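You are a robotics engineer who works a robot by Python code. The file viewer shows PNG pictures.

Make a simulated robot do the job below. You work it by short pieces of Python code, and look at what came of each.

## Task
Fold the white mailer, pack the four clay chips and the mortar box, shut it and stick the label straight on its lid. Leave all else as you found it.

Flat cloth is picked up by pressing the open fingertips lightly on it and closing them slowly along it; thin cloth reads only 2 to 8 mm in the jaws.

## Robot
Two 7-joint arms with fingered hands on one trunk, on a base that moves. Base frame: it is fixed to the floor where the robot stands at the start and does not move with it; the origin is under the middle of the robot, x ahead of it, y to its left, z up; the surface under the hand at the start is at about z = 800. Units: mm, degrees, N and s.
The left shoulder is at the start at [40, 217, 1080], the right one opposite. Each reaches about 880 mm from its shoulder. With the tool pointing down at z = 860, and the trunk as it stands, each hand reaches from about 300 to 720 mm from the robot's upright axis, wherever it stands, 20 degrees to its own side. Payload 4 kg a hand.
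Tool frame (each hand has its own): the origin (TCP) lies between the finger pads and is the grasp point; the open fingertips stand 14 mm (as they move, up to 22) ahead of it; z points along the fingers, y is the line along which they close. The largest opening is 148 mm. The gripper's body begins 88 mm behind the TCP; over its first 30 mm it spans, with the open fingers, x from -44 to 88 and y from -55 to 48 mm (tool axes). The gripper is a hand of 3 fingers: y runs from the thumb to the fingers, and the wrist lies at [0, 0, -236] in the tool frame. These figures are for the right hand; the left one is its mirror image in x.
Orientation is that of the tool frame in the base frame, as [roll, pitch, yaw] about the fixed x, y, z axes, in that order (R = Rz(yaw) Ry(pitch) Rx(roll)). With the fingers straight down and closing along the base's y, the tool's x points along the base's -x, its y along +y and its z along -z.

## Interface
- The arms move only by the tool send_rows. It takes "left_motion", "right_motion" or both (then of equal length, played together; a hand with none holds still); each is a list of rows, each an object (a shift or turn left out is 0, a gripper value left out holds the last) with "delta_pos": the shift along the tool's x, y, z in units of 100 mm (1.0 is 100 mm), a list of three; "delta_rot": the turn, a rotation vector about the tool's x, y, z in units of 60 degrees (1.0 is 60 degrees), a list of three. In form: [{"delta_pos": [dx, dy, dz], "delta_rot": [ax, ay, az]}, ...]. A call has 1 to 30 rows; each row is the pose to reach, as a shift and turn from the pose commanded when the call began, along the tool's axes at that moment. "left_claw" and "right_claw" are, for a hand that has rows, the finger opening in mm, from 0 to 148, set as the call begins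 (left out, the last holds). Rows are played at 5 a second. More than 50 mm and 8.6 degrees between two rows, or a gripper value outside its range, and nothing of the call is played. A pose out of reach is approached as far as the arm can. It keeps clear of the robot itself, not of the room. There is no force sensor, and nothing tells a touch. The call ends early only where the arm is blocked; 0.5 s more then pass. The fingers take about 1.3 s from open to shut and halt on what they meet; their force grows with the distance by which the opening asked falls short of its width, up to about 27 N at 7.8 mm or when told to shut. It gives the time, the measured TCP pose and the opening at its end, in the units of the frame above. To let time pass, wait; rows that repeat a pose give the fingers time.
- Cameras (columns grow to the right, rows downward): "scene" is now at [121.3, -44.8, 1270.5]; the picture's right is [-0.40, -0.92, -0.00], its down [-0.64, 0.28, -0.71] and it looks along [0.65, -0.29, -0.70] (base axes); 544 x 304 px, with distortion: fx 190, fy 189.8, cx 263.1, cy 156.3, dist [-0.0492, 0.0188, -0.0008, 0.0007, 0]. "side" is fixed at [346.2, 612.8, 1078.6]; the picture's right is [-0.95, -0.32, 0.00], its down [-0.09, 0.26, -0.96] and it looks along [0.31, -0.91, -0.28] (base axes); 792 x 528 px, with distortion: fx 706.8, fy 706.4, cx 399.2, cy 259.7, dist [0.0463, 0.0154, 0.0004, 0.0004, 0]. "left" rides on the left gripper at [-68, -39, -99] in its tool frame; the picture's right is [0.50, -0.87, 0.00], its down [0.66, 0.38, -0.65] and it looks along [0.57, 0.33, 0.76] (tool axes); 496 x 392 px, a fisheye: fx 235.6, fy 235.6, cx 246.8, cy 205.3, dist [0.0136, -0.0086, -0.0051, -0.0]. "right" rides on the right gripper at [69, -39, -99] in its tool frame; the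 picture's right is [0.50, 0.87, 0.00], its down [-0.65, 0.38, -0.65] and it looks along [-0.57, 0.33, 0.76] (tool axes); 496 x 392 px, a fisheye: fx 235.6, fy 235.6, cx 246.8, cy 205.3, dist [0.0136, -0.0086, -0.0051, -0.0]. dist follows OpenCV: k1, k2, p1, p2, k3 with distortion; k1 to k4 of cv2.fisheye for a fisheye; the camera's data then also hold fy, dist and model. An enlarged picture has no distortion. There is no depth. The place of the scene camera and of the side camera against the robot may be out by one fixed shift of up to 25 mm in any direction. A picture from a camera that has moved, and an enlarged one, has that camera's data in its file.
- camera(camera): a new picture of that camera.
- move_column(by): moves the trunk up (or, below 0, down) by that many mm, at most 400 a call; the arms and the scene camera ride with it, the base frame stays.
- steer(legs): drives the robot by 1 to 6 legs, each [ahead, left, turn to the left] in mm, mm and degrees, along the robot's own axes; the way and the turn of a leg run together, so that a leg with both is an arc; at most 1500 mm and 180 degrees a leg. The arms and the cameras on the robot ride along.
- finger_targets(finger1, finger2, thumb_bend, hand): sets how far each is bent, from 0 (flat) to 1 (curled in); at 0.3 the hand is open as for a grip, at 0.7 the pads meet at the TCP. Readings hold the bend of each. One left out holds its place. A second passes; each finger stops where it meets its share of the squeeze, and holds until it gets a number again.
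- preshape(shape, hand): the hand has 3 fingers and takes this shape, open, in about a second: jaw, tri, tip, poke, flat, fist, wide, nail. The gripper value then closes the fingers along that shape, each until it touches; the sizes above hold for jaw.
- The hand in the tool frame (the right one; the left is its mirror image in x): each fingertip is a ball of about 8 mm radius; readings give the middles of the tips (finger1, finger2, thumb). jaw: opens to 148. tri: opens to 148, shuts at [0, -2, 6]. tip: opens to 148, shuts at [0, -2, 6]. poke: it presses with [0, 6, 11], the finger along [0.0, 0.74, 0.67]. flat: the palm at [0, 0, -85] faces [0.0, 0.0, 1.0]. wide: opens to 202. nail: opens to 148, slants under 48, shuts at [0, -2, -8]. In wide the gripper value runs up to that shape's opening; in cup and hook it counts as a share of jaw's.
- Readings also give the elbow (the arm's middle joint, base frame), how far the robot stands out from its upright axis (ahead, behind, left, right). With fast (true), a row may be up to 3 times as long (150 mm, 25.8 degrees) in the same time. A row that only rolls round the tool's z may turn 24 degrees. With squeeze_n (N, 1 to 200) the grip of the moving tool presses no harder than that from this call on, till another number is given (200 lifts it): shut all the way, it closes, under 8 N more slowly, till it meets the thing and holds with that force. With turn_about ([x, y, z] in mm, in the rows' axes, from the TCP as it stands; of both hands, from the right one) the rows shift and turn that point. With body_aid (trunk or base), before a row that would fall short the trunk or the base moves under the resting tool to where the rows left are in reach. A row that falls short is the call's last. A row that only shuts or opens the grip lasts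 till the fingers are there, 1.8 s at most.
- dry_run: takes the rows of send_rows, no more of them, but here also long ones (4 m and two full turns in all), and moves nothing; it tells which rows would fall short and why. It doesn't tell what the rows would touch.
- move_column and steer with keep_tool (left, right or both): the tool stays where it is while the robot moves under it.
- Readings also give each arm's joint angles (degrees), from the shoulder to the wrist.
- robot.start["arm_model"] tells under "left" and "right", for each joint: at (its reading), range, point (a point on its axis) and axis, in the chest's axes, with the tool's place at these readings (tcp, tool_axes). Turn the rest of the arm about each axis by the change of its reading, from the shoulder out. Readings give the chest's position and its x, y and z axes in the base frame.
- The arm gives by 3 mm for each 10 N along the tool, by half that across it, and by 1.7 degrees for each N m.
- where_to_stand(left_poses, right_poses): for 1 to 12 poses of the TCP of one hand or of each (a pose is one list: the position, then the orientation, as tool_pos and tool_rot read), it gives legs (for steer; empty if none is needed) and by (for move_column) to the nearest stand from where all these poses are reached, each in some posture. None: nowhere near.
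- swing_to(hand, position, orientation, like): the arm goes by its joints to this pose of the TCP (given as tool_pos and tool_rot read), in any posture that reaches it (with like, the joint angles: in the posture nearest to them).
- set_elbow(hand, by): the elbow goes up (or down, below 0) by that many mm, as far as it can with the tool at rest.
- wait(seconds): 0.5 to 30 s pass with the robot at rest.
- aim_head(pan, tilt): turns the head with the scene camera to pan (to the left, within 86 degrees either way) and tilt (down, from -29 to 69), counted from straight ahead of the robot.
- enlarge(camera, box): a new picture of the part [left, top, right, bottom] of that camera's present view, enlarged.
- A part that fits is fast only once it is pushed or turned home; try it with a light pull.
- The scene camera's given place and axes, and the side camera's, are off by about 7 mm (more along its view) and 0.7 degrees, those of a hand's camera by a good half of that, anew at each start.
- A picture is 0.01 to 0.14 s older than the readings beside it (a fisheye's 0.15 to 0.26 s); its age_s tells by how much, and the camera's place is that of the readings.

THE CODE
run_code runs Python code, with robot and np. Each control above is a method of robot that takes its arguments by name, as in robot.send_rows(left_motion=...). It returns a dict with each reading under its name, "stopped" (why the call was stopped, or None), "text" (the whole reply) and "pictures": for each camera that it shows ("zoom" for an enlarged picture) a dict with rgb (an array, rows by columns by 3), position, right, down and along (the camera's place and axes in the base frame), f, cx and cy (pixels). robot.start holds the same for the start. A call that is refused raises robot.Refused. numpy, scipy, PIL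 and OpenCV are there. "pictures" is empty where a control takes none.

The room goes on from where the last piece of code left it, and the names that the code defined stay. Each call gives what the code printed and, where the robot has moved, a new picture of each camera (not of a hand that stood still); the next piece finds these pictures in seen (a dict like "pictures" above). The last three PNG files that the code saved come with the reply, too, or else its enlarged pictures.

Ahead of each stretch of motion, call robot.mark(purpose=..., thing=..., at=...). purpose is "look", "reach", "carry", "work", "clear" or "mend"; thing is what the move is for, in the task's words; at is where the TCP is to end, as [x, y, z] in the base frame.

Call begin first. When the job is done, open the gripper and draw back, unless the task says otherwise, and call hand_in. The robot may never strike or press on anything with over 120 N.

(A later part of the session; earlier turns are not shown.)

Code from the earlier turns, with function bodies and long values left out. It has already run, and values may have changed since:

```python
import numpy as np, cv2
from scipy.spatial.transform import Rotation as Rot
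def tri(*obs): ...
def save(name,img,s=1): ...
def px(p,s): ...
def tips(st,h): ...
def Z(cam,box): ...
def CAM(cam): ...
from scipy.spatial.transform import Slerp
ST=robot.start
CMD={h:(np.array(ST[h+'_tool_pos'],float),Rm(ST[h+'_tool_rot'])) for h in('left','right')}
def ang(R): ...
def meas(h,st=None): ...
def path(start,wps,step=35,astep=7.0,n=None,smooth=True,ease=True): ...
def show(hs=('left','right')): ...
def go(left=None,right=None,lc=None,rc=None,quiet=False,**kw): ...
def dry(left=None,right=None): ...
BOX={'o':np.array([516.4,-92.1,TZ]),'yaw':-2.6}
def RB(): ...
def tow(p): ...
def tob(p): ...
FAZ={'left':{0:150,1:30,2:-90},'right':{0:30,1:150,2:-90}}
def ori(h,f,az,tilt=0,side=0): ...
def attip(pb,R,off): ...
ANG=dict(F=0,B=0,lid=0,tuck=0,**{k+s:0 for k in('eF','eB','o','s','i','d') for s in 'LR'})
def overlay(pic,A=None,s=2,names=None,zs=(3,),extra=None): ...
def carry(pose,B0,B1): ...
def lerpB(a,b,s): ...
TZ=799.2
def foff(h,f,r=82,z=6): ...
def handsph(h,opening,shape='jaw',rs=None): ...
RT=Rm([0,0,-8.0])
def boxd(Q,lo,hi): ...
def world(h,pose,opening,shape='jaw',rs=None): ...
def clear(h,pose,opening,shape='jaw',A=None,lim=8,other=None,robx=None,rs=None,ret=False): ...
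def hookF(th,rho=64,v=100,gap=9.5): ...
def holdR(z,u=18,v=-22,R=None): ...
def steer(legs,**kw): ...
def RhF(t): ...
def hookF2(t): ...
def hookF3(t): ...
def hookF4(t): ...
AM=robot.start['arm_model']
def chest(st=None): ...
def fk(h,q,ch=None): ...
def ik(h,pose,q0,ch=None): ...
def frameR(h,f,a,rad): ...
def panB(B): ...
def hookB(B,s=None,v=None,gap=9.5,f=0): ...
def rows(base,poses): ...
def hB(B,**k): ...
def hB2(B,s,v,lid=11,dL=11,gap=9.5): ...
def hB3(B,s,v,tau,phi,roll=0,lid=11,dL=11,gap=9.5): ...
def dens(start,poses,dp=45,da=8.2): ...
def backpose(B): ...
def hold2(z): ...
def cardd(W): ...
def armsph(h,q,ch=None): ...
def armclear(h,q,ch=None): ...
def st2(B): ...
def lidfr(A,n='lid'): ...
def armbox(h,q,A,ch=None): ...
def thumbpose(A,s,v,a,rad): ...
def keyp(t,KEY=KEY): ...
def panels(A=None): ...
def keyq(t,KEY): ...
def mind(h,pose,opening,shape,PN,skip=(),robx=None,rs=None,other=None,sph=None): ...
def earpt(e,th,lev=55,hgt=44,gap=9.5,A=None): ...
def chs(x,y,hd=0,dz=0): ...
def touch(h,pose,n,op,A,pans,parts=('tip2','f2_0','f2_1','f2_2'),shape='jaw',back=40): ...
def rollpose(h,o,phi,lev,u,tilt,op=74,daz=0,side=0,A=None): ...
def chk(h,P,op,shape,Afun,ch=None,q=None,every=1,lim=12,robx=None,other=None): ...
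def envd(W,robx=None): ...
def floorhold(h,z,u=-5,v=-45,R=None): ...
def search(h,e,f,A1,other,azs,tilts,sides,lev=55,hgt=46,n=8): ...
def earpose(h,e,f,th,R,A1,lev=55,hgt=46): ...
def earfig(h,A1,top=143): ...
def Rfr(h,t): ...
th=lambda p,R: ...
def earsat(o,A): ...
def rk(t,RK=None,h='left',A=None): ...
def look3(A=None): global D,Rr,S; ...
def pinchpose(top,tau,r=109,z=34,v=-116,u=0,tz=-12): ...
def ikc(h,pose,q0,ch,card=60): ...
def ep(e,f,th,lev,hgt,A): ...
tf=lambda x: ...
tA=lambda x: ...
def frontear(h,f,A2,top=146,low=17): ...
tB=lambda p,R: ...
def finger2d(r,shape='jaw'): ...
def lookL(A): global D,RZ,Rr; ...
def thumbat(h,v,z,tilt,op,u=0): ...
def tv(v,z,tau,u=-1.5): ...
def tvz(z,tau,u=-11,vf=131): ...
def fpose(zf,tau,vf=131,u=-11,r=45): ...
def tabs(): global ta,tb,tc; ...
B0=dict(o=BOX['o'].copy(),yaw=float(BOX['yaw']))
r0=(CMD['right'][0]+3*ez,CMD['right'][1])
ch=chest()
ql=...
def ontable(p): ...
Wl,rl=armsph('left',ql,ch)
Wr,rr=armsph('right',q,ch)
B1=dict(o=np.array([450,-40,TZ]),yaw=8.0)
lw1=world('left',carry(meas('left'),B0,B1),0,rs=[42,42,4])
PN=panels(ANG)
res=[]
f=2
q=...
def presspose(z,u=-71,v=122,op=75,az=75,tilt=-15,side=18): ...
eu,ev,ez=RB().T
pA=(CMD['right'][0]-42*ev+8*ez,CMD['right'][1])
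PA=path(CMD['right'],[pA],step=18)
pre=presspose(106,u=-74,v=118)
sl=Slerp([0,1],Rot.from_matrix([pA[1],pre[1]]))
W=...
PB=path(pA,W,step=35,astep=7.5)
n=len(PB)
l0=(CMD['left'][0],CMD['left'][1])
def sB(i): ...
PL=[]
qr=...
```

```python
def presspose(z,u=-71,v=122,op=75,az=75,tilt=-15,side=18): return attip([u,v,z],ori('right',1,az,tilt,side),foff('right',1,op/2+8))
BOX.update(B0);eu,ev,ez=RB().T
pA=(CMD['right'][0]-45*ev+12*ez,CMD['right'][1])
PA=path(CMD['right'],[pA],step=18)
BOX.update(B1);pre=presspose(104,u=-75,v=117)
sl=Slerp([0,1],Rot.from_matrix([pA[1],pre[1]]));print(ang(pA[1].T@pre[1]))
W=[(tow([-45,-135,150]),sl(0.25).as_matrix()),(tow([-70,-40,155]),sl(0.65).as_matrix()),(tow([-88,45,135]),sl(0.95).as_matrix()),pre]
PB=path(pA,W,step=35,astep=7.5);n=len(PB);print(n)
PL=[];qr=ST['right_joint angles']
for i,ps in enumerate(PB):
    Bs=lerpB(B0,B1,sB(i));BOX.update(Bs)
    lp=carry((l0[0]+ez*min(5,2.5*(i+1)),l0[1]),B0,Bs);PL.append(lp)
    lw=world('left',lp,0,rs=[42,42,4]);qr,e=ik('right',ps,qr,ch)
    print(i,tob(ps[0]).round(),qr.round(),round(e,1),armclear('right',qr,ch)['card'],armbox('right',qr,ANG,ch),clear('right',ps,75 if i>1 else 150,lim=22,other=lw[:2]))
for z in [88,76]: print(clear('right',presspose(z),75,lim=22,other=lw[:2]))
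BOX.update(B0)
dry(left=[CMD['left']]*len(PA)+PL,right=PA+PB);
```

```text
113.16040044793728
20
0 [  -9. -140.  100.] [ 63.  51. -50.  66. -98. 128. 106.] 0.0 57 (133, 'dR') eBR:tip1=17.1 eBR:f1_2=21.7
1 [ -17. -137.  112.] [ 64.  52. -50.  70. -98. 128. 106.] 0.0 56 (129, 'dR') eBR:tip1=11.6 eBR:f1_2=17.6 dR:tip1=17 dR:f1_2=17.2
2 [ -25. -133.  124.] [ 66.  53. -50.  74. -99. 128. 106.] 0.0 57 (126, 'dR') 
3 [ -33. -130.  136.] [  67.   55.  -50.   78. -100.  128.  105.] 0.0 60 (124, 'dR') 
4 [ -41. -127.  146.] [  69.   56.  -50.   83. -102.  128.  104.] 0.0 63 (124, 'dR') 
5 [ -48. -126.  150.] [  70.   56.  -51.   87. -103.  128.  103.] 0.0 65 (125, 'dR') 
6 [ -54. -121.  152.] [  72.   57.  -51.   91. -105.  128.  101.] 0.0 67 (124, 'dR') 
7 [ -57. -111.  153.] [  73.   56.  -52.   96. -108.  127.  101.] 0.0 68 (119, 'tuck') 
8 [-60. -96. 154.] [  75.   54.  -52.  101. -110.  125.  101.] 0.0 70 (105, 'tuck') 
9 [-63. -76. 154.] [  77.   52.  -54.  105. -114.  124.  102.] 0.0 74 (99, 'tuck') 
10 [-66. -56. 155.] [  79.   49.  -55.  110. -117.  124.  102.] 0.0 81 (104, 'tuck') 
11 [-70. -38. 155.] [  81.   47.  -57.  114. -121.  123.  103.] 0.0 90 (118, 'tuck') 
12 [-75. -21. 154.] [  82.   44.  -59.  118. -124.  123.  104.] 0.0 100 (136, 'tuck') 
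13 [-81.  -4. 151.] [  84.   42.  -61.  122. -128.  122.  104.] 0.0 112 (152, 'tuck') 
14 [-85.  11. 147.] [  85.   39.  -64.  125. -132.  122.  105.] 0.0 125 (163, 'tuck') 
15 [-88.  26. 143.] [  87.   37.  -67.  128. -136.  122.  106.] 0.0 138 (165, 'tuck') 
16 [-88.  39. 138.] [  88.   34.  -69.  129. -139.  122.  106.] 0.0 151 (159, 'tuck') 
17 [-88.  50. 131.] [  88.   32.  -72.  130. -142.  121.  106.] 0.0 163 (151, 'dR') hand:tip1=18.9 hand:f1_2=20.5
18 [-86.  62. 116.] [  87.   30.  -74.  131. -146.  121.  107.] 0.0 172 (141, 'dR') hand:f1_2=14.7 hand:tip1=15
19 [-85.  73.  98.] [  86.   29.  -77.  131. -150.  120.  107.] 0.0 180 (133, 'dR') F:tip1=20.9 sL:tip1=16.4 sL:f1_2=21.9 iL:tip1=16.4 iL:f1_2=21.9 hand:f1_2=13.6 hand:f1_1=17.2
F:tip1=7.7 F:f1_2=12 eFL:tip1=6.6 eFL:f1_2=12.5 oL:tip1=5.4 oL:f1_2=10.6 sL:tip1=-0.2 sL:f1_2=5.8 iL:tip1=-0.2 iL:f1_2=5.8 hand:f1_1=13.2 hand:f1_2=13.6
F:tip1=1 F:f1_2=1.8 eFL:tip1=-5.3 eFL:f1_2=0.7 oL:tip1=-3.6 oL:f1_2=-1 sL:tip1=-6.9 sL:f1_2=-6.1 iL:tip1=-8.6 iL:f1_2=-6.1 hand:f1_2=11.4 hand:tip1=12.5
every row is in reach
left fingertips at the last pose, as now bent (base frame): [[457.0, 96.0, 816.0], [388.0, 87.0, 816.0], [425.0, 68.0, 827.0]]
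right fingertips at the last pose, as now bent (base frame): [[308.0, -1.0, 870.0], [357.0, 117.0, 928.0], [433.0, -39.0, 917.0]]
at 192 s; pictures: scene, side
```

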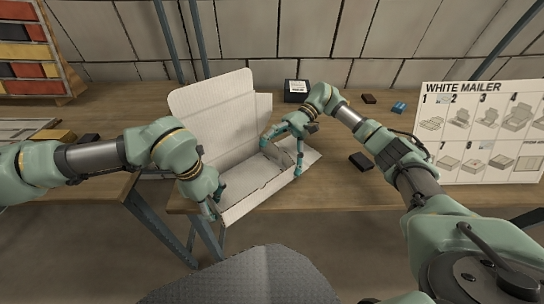

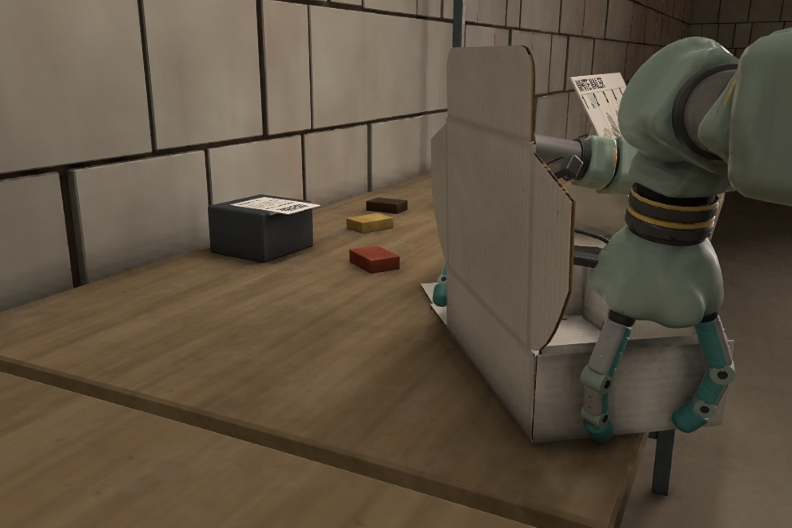

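```python
robot.mark(purpose='clear',thing='white mailer: front and back walls',at=list(pA[0]))
go(right=PA,squeeze_n=200);show(['left'])
tb=Z('side',[500,300,600,400]);save('b.png',tb)
Rr=CAM('right');save('c.png',overlay(Rr,ANG,s=2,extra=tips(ST,'right')),1)
```

```text
t 193.2
right pos [ 477.4 -173.9  887.9] err [-0.4  1.   0.8] aerr 0.2 open 119.5 q [62.1, 49.9, -49.6, 63.2, -96.3, 126.9, 107.2] 
   tips(box) [[-0.9, -109.9, 137.4], [81.9, -167.7, 47.2], [-83.5, -164.8, 47.7]]
left pos [340.9  43.2 826.5] err [-1.2  2.4  4.5] aerr 0.4 open 28.4 q [89.7, 14.9, -93.2, 108.4, -122.3, 92.9, -9.4] 
   tips(box) [[26.6, 136.1, 15.6], [-43.0, 134.8, 15.2], [-8.4, 111.7, 27.3]]
at 193 s; pictures: scene, right, side, b.png, c.png
```

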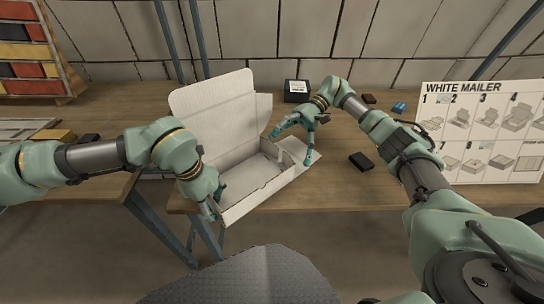

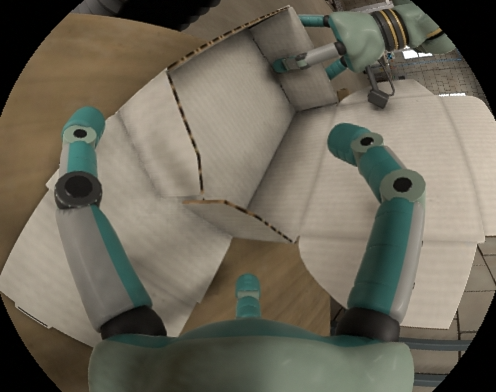

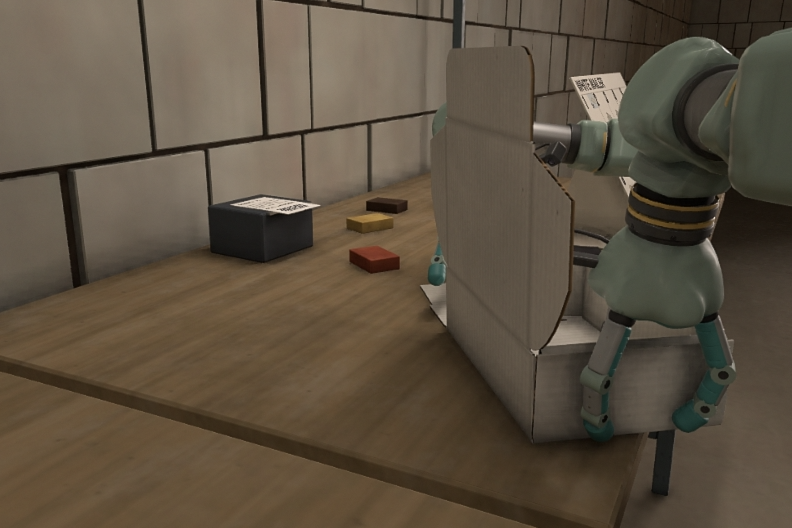

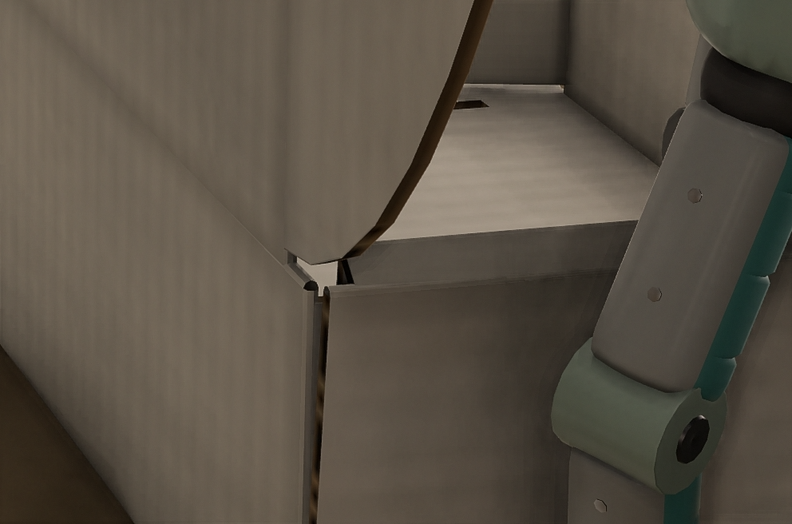

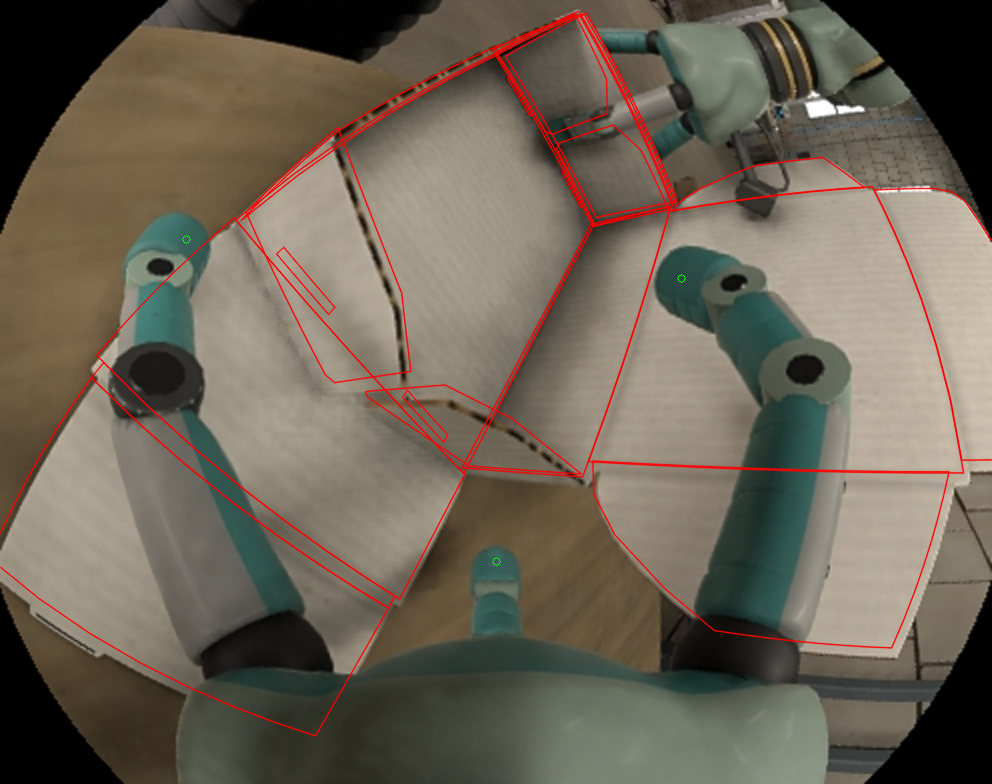

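```python
robot.mark(purpose='reach',thing='white mailer: top of the left wall',at=list(pre[0]))
go(left=PL,right=PB,rc=75)
BOX.update(B1);eu,ev,ez=RB().T;show()
Rr=CAM('right');save('c.png',overlay(Rr,ANG,s=2,extra=tips(ST,'right')),1)
D=Z('side',[380,200,752,500]);save('b.png',overlay(D,ANG,s=1.5,names=['oL','sL','F','B','dL'],extra=tips(ST,'right')),1)
L=CAM('left');save('a.png',overlay(L,ANG,s=2,extra=tips(ST,'right')),1)
```

```text
t 198.4
left pos [425.8  69.8 826.4] err [ 0.3  0.9 -0.6] aerr 0.4 open 28.7 q [92.0, 11.8, -96.1, 84.4, -110.0, 90.2, -52.7] 
   tips(box) [[118.2, 100.1, 15.3], [53.7, 126.8, 14.8], [76.7, 92.2, 25.5]]
right pos [355.7  21.3 899.3] err [-0.   1.3  1.8] aerr 0.4 open 74.7 q [87.4, 28.5, -77.8, 131.5, -148.5, 119.0, 109.1] 
   tips(box) [[-45.4, 91.4, 77.1], [19.5, 124.1, 106.0], [13.2, 45.6, 101.0]]
left pos [425.8  69.8 826.4] err [ 0.3  0.9 -0.6] aerr 0.4 open 28.7 q [92.0, 11.8, -96.1, 84.4, -110.0, 90.2, -52.7] 
   tips(box) [[26.4, 132.9, 15.3], [-43.4, 133.2, 14.8], [-9.0, 109.9, 25.5]]
right pos [355.7  21.3 899.3] err [-0.   1.3  1.8] aerr 0.4 open 74.7 q [87.4, 28.5, -77.8, 131.5, -148.5, 119.0, 109.1] 
   tips(box) [[-121.7, 62.9, 77.1], [-74.0, 117.7, 106.0], [-50.1, 42.7, 101.0]]
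at 198 s; pictures: scene, right, left, side, c.png, b.png, a.png
```

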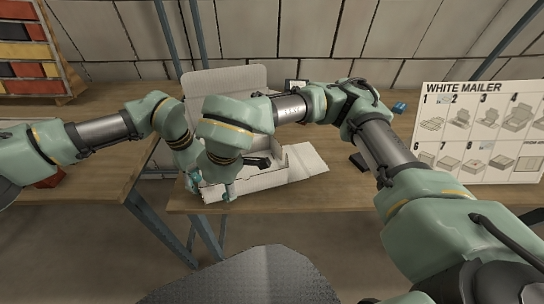

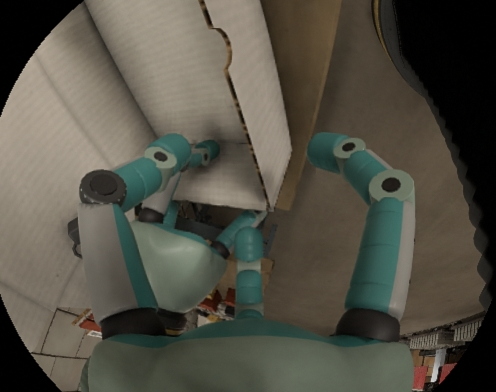

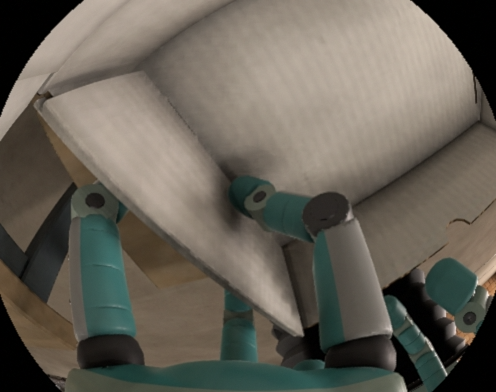

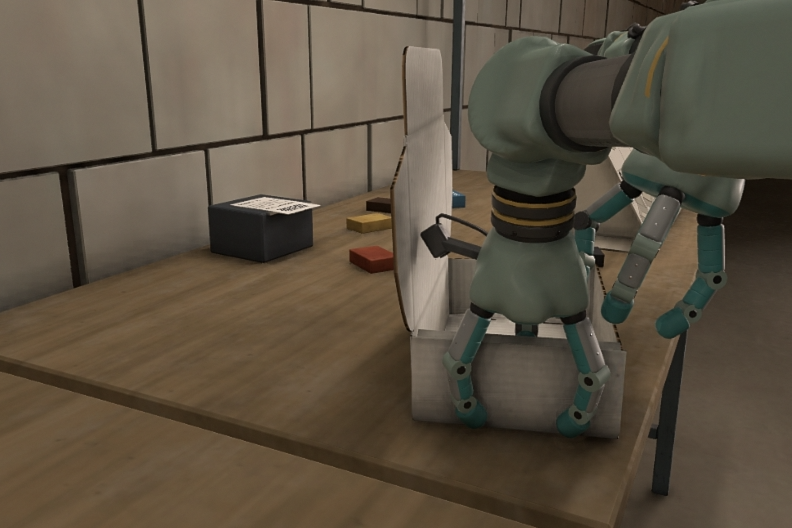

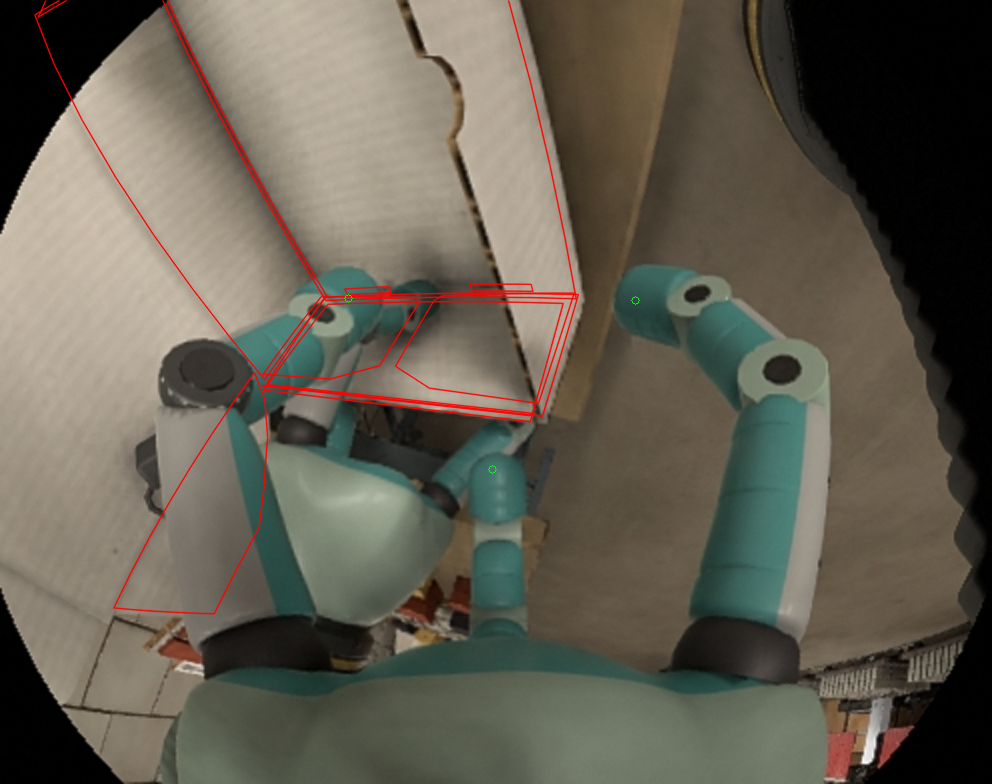

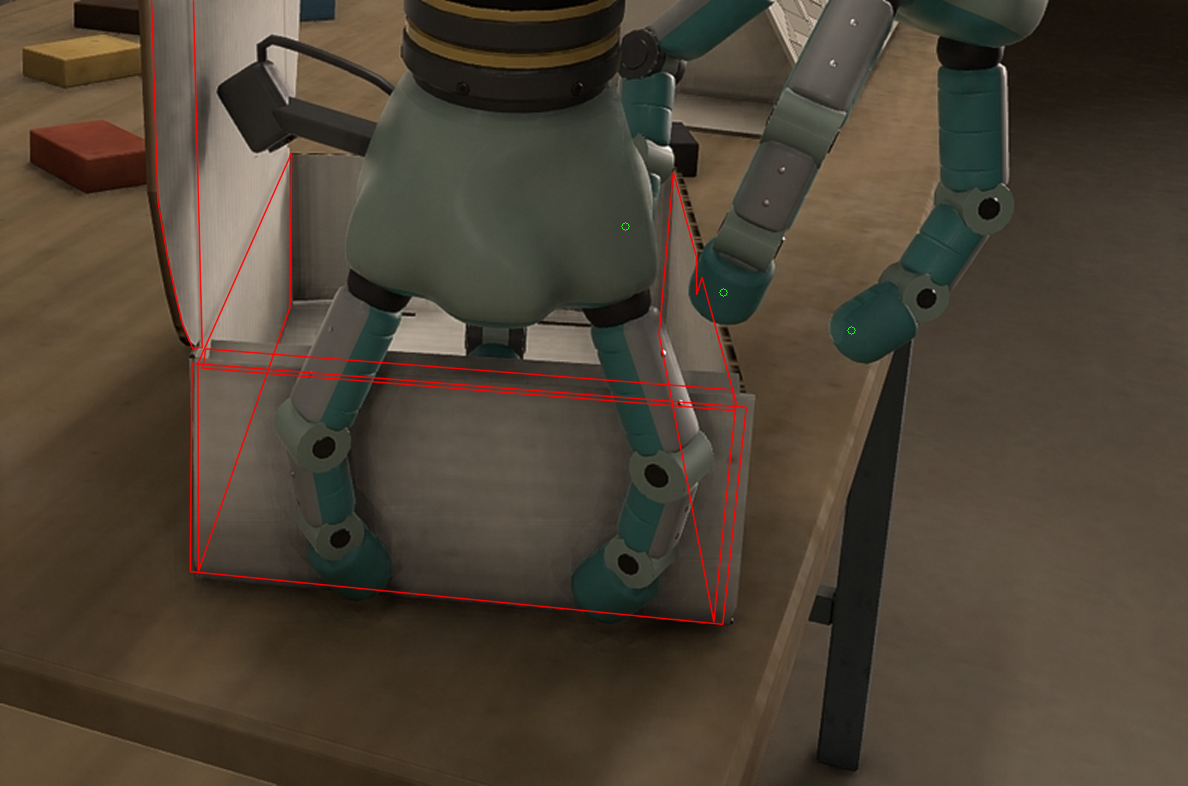

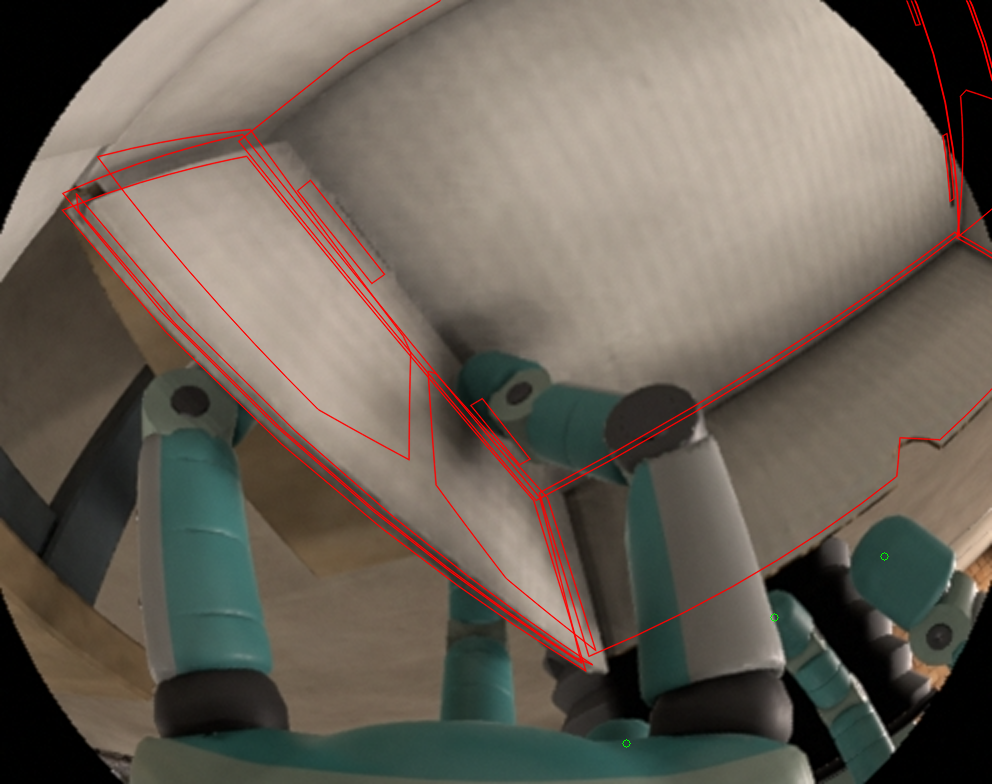

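```python
za=Z('right',[215,175,305,265]);save('a.png',overlay(za,ANG,s=1.5,names=['sL'],zs=(0,),extra=tips(ST,'right')))
zb=Z('side',[560,280,660,380]);save('b.png',overlay(zb,ANG,s=1,names=['sL'],zs=(0,),extra=tips(ST,'right')))
zc=Z('left',[250,280,360,390]);save('c.png',overlay(zc,ANG,s=1.5,names=['sL'],zs=(0,),extra=tips(ST,'right')))
```

```text
at 198 s; pictures: a.png, b.png, c.png
```

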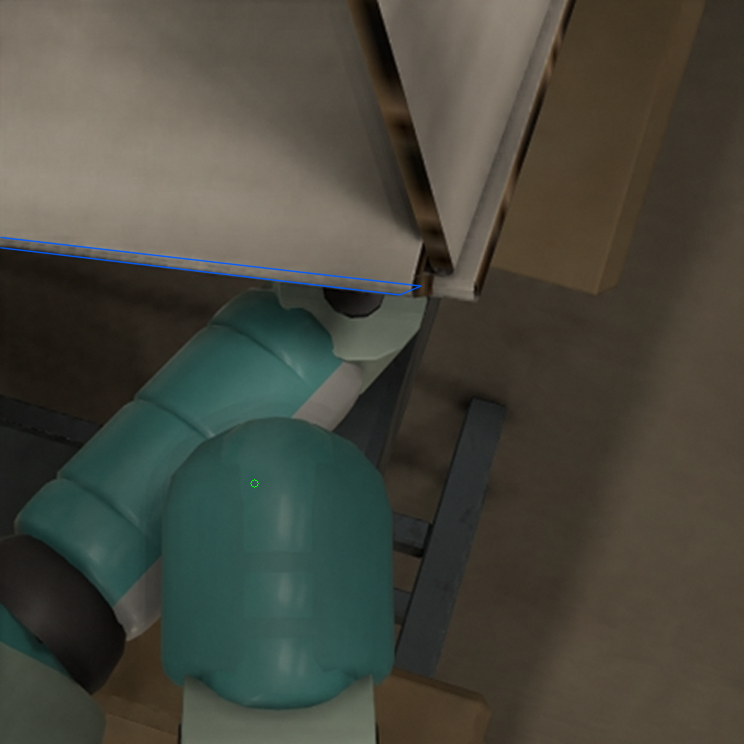

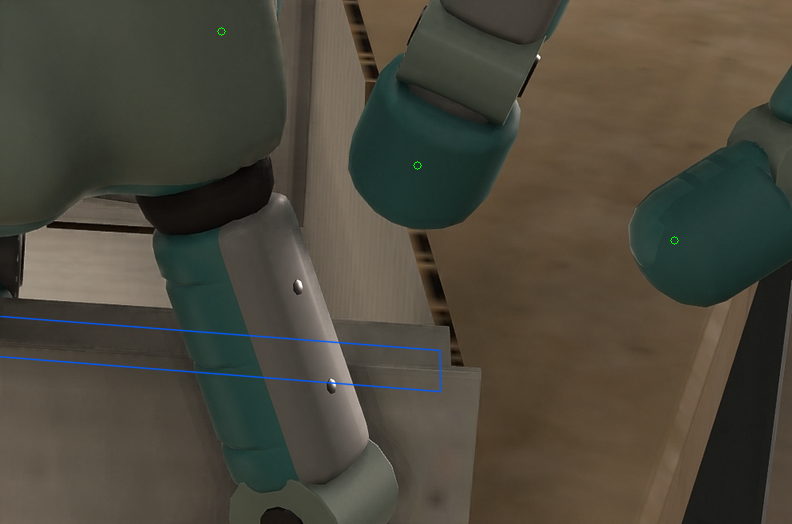

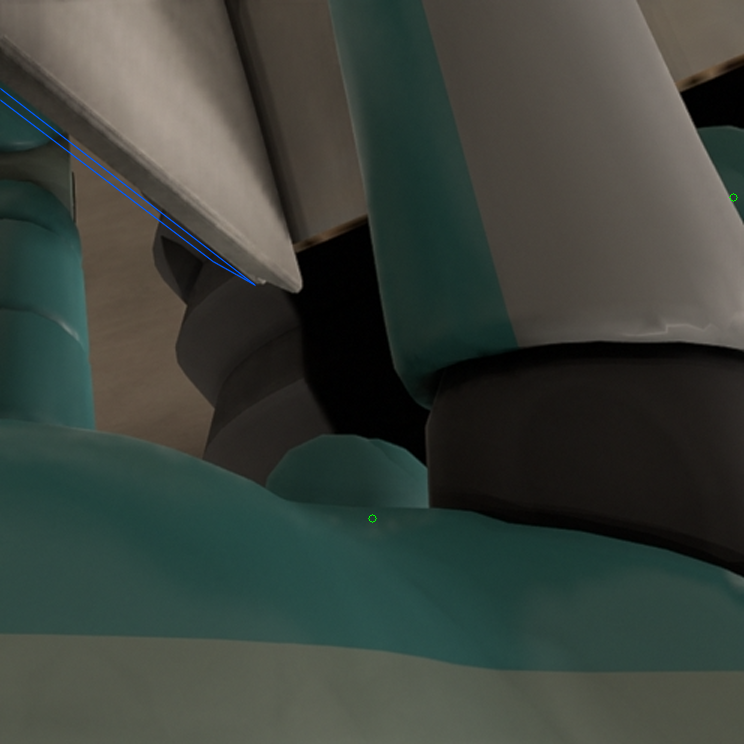

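```python
def T3(*o):
    X,r=tri(*[(p,*px(q,s)) for p,s,q in o]);return X,r
for nm,o in [('ridge ab',[(za,1.5,(420,294)),(zb,1,(449,326))]),('ridge bc',[(zc,1.5,(299,291)),(zb,1,(449,326))]),('ridge abc',[(za,1.5,(420,294)),(zb,1,(449,326)),(zc,1.5,(299,291))]),
             ('tip ab',[(za,1.5,(277,500)),(zb,1,(424,160))]),('tip bc',[(zc,1.5,(350,515)),(zb,1,(424,160))]),('tip abc',[(za,1.5,(277,500)),(zb,1,(424,160)),(zc,1.5,(350,515))])]:
    X,r=T3(*o);print(nm,tob(X).round(1),np.round(r,1))
```

```text
ridge ab [-81.3 120.4  81.9] [1. 1.]
ridge bc [-80.5 119.   81.7] [0.1 0.1]
ridge abc [-81.4 119.6  81.8] [1.1 1.  0.5]
tip ab [-75.4 118.6 106.9] [0.7 0.7]
tip bc [-74.3 119.5 106.2] [1.2 1.2]
tip abc [-75.  119.8 106.1] [0.7 1.4 1.2]
at 198 s; pictures: none, as the robot has not moved
```

```python
W=[presspose(93,u=-73,v=119),presspose(78,u=-73,v=119)]
P=path(CMD['right'],W[:1],step=6,ease=False)+path(W[0],W[1:],step=4,ease=False)
robot.mark(purpose='work',thing='white mailer: top of the left wall',at=list(W[-1][0]))
go(right=P);show(['left']);print(ST['right_fingertips'],ST['right_bend'])
zb=Z('side',[560,280,660,380]);save('b.png',zb)
za=Z('right',[195,110,325,240]);save('a.png',za,1.5)
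zc=Z('left',[120,50,260,190]);save('c.png',zc,1.5)
```

```text
t 200.1
right pos [358.   23.6 877.6] err [0.6 1.3 6.1] aerr 1.4 open 76.1 q [84.1, 29.1, -79.5, 131.8, -152.0, 116.4, 109.9] 
   tips(box) [[-118.9, 64.9, 54.9], [-71.7, 120.8, 87.1], [-47.2, 44.9, 79.0]]
left pos [425.7  68.6 826.5] err [ 0.2 -0.3 -0.5] aerr 0.3 open 29.1 q [91.8, 11.8, -96.2, 84.3, -110.1, 90.0, -52.7] 
   tips(box) [[26.2, 131.7, 15.6], [-43.6, 132.0, 14.7], [-9.3, 108.7, 25.6]]
[[38.7, 21.8, 6.0], [-41.1, 22.3, 4.7], [0.3, -46.3, 6.1]] [0.5, 0.49, 0.5]
at 200 s; pictures: scene, right, side, b.png, a.png, c.png
```

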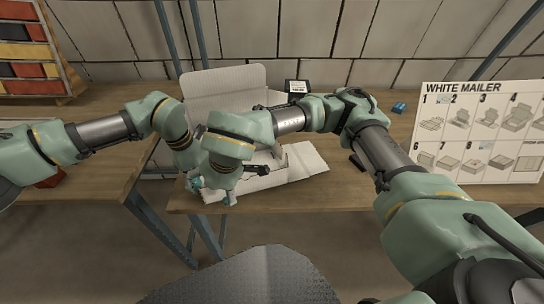

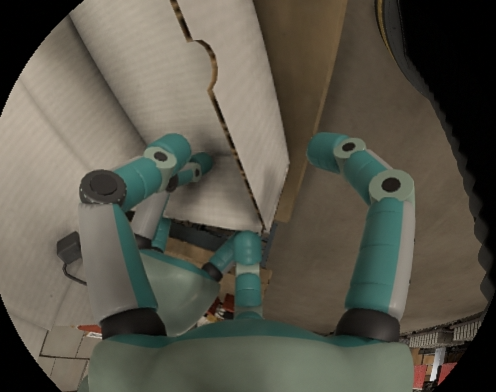

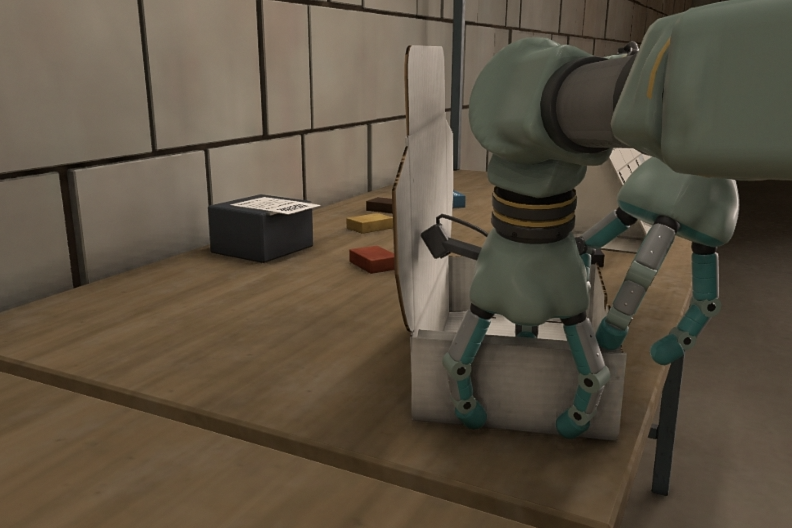

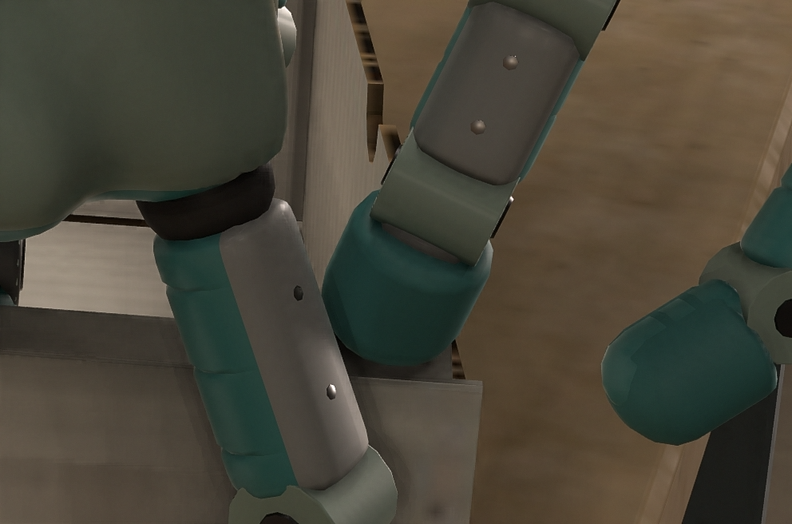

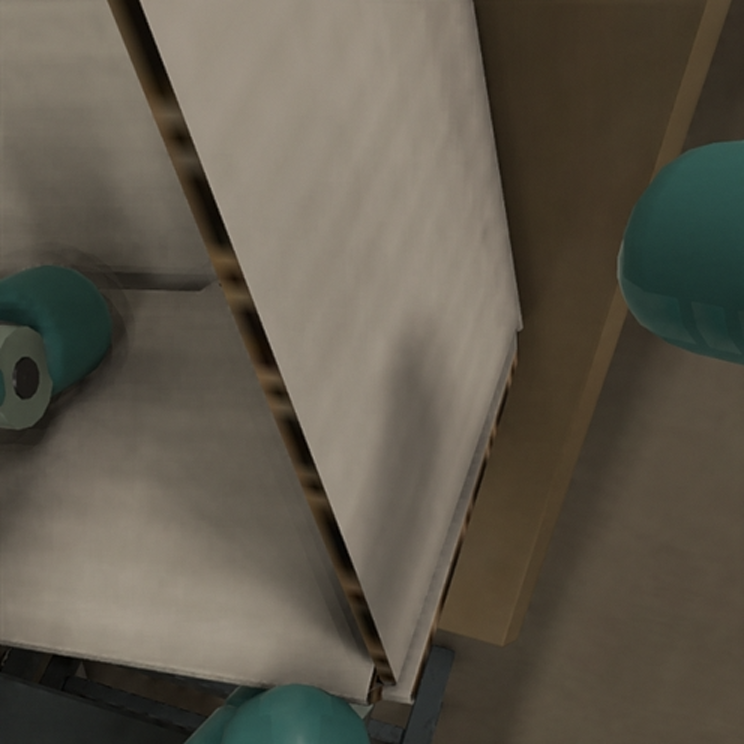

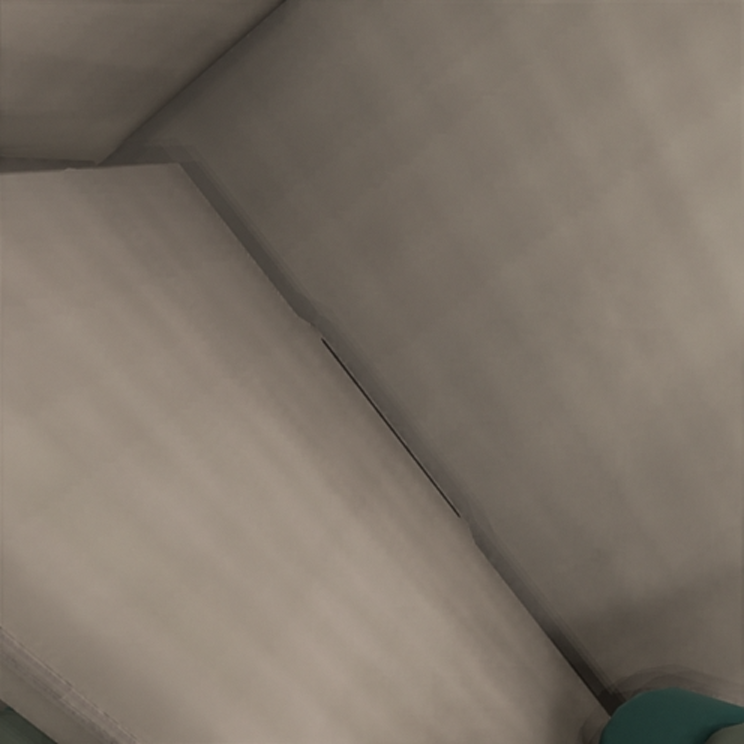

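```python
W=[presspose(70,u=-74,v=118.3)]
P=path(CMD['right'],W,step=3,ease=False)
robot.mark(purpose='work',thing='white mailer: top of the left wall',at=list(W[-1][0]))
r=go(right=P);show(['left']);print(ST['right_fingertips'],ST['right_bend']);print(r['text'][:200])
def tabs():
    global za,zb,zc
    zb=Z('side',[560,280,660,380]);save('b.png',zb)
    za=Z('right',[180,130,310,260]);save('a.png',za,1.5)
    zc=Z('left',[120,50,260,190]);save('c.png',zc,1.5)
tabs()
```

```text
t 201.3
right pos [354.7  23.9 873.2] err [-1.8  2.4  9.7] aerr 2.3 open 76.1 q [83.2, 29.4, -79.7, 132.6, -153.4, 115.8, 110.7] 
   tips(box) [[-121.8, 65.9, 50.0], [-72.6, 123.3, 82.8], [-50.4, 45.7, 74.6]]
left pos [425.4  69.1 826.2] err [-0.1  0.2 -0.8] aerr 0.3 open 27.9 q [91.8, 11.8, -96.2, 84.2, -110.1, 90.0, -52.8] 
   tips(box) [[26.9, 131.0, 14.6], [-43.1, 132.4, 15.7], [-9.6, 110.1, 26.1]]
[[38.7, 21.8, 6.0], [-43.7, 21.9, 6.5], [0.3, -46.3, 6.1]] [0.5, 0.48, 0.5]
t: 201.3
left_tool_pos: [425.4, 69.1, 826.2]
left_tool_rot: [-170.2, -0.1, -172.6]
left_opening: 27.9
left_shape: fingers
left_bend: [0.51, 0.52, 0.73]
left_fingertips: [[-35.9, 21.7, 8.8], [34.1, 22.
at 201 s; pictures: scene, right, side, b.png, a.png, c.png
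```

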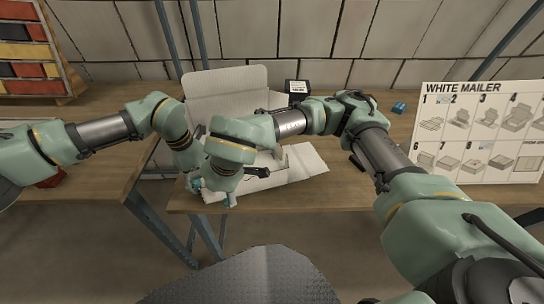

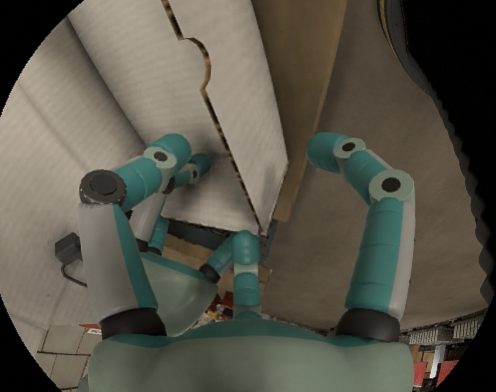

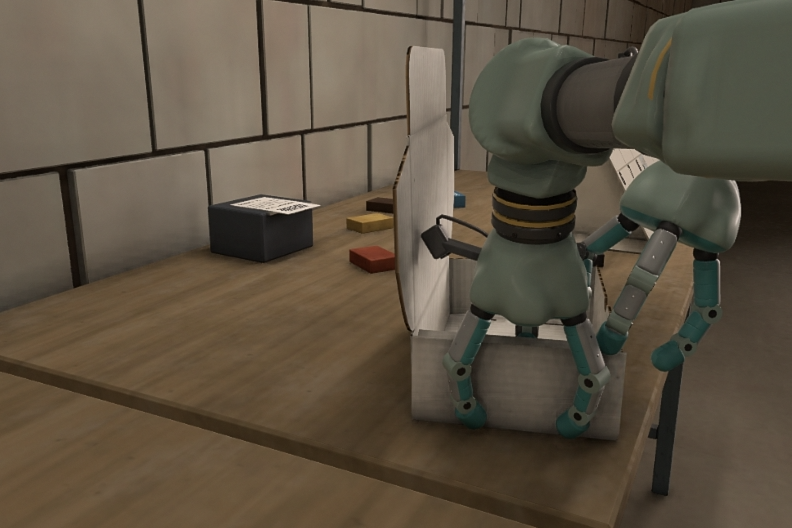

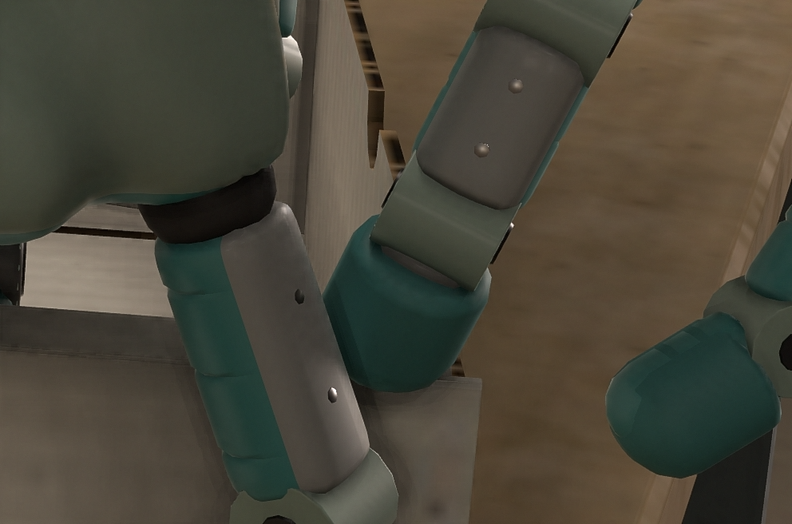

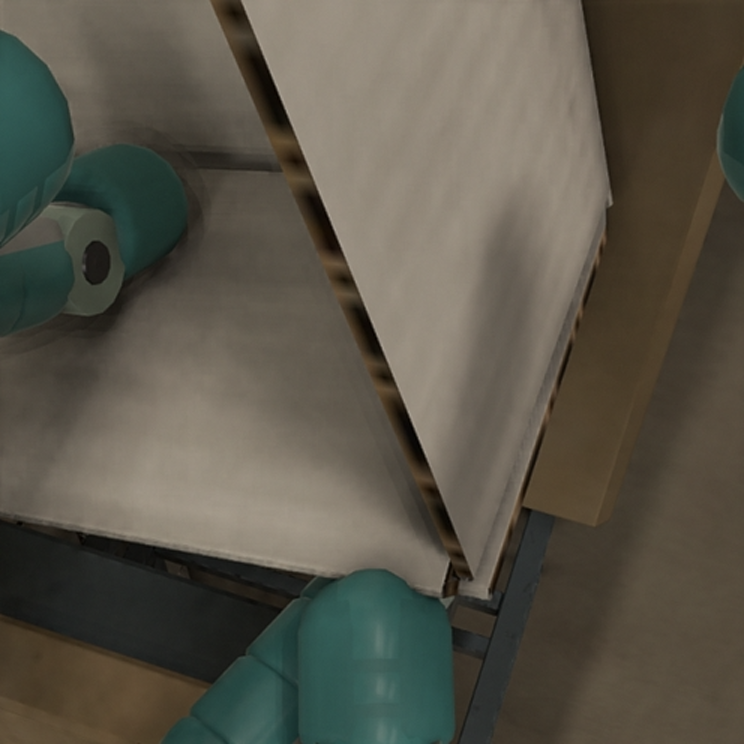

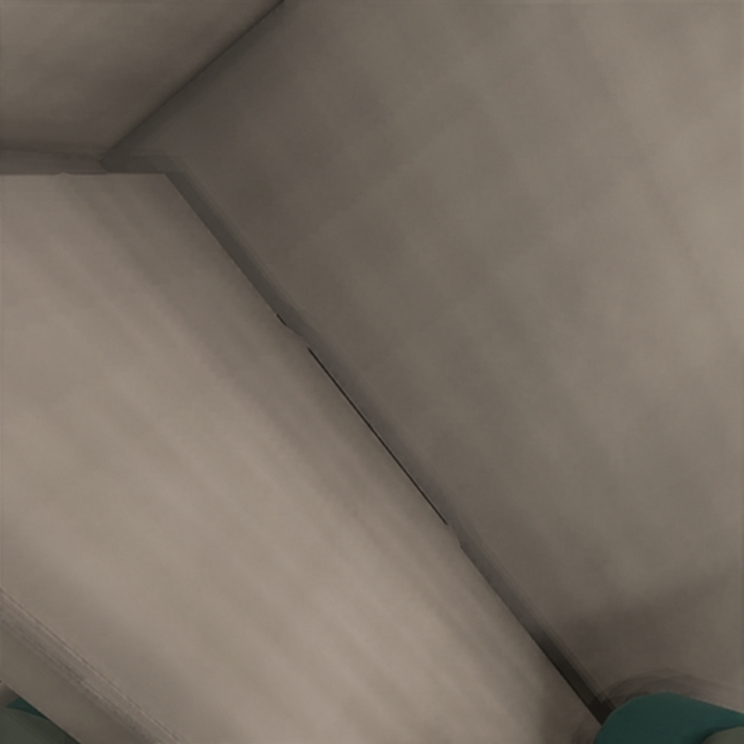

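```python
W=[presspose(64,u=-74,v=113.5)]
P=path(CMD['right'],W,step=2.5,ease=False)
PLd=path(CMD['left'],[(CMD['left'][0]-6*ez,CMD['left'][1])],n=2,ease=False)
robot.mark(purpose='work',thing='white mailer: top of the left wall',at=list(W[-1][0]))
r=go(right=P,left=PLd);print(ST['right_fingertips'],ST['right_bend']);print(r['text'][:200])
tabs()
```

```text
t 202.7
left pos [424.4  70.8 825.4] err [-1.1  1.9  4.4] aerr 0.3 open 27.5 q [91.6, 11.7, -96.3, 84.0, -110.2, 89.8, -52.7] 
   tips(box) [[25.6, 132.7, 15.1], [-43.2, 133.2, 15.0], [-10.3, 111.9, 25.3]]
right pos [357.   21.5 870.6] err [-0.2  4.8 13.1] aerr 3.2 open 77.4 q [82.4, 30.3, -79.5, 133.2, -154.1, 114.8, 110.8] 
   tips(box) [[-119.7, 63.6, 47.0], [-72.3, 123.8, 81.3], [-48.5, 42.9, 71.9]]
[[38.7, 21.8, 6.0], [-45.1, 25.3, 6.3], [0.3, -46.3, 6.1]] [0.5, 0.47, 0.5]
t: 202.7
left_tool_pos: [424.4, 70.8, 825.4]
left_tool_rot: [-170.1, 0.1, -172.6]
left_opening: 27.5
left_shape: fingers
left_bend: [0.51, 0.52, 0.73]
left_fingertips: [[-35.3, 21.4, 7.6], [33.5, 21.2
at 203 s; pictures: scene, side, b.png, a.png, c.png
```

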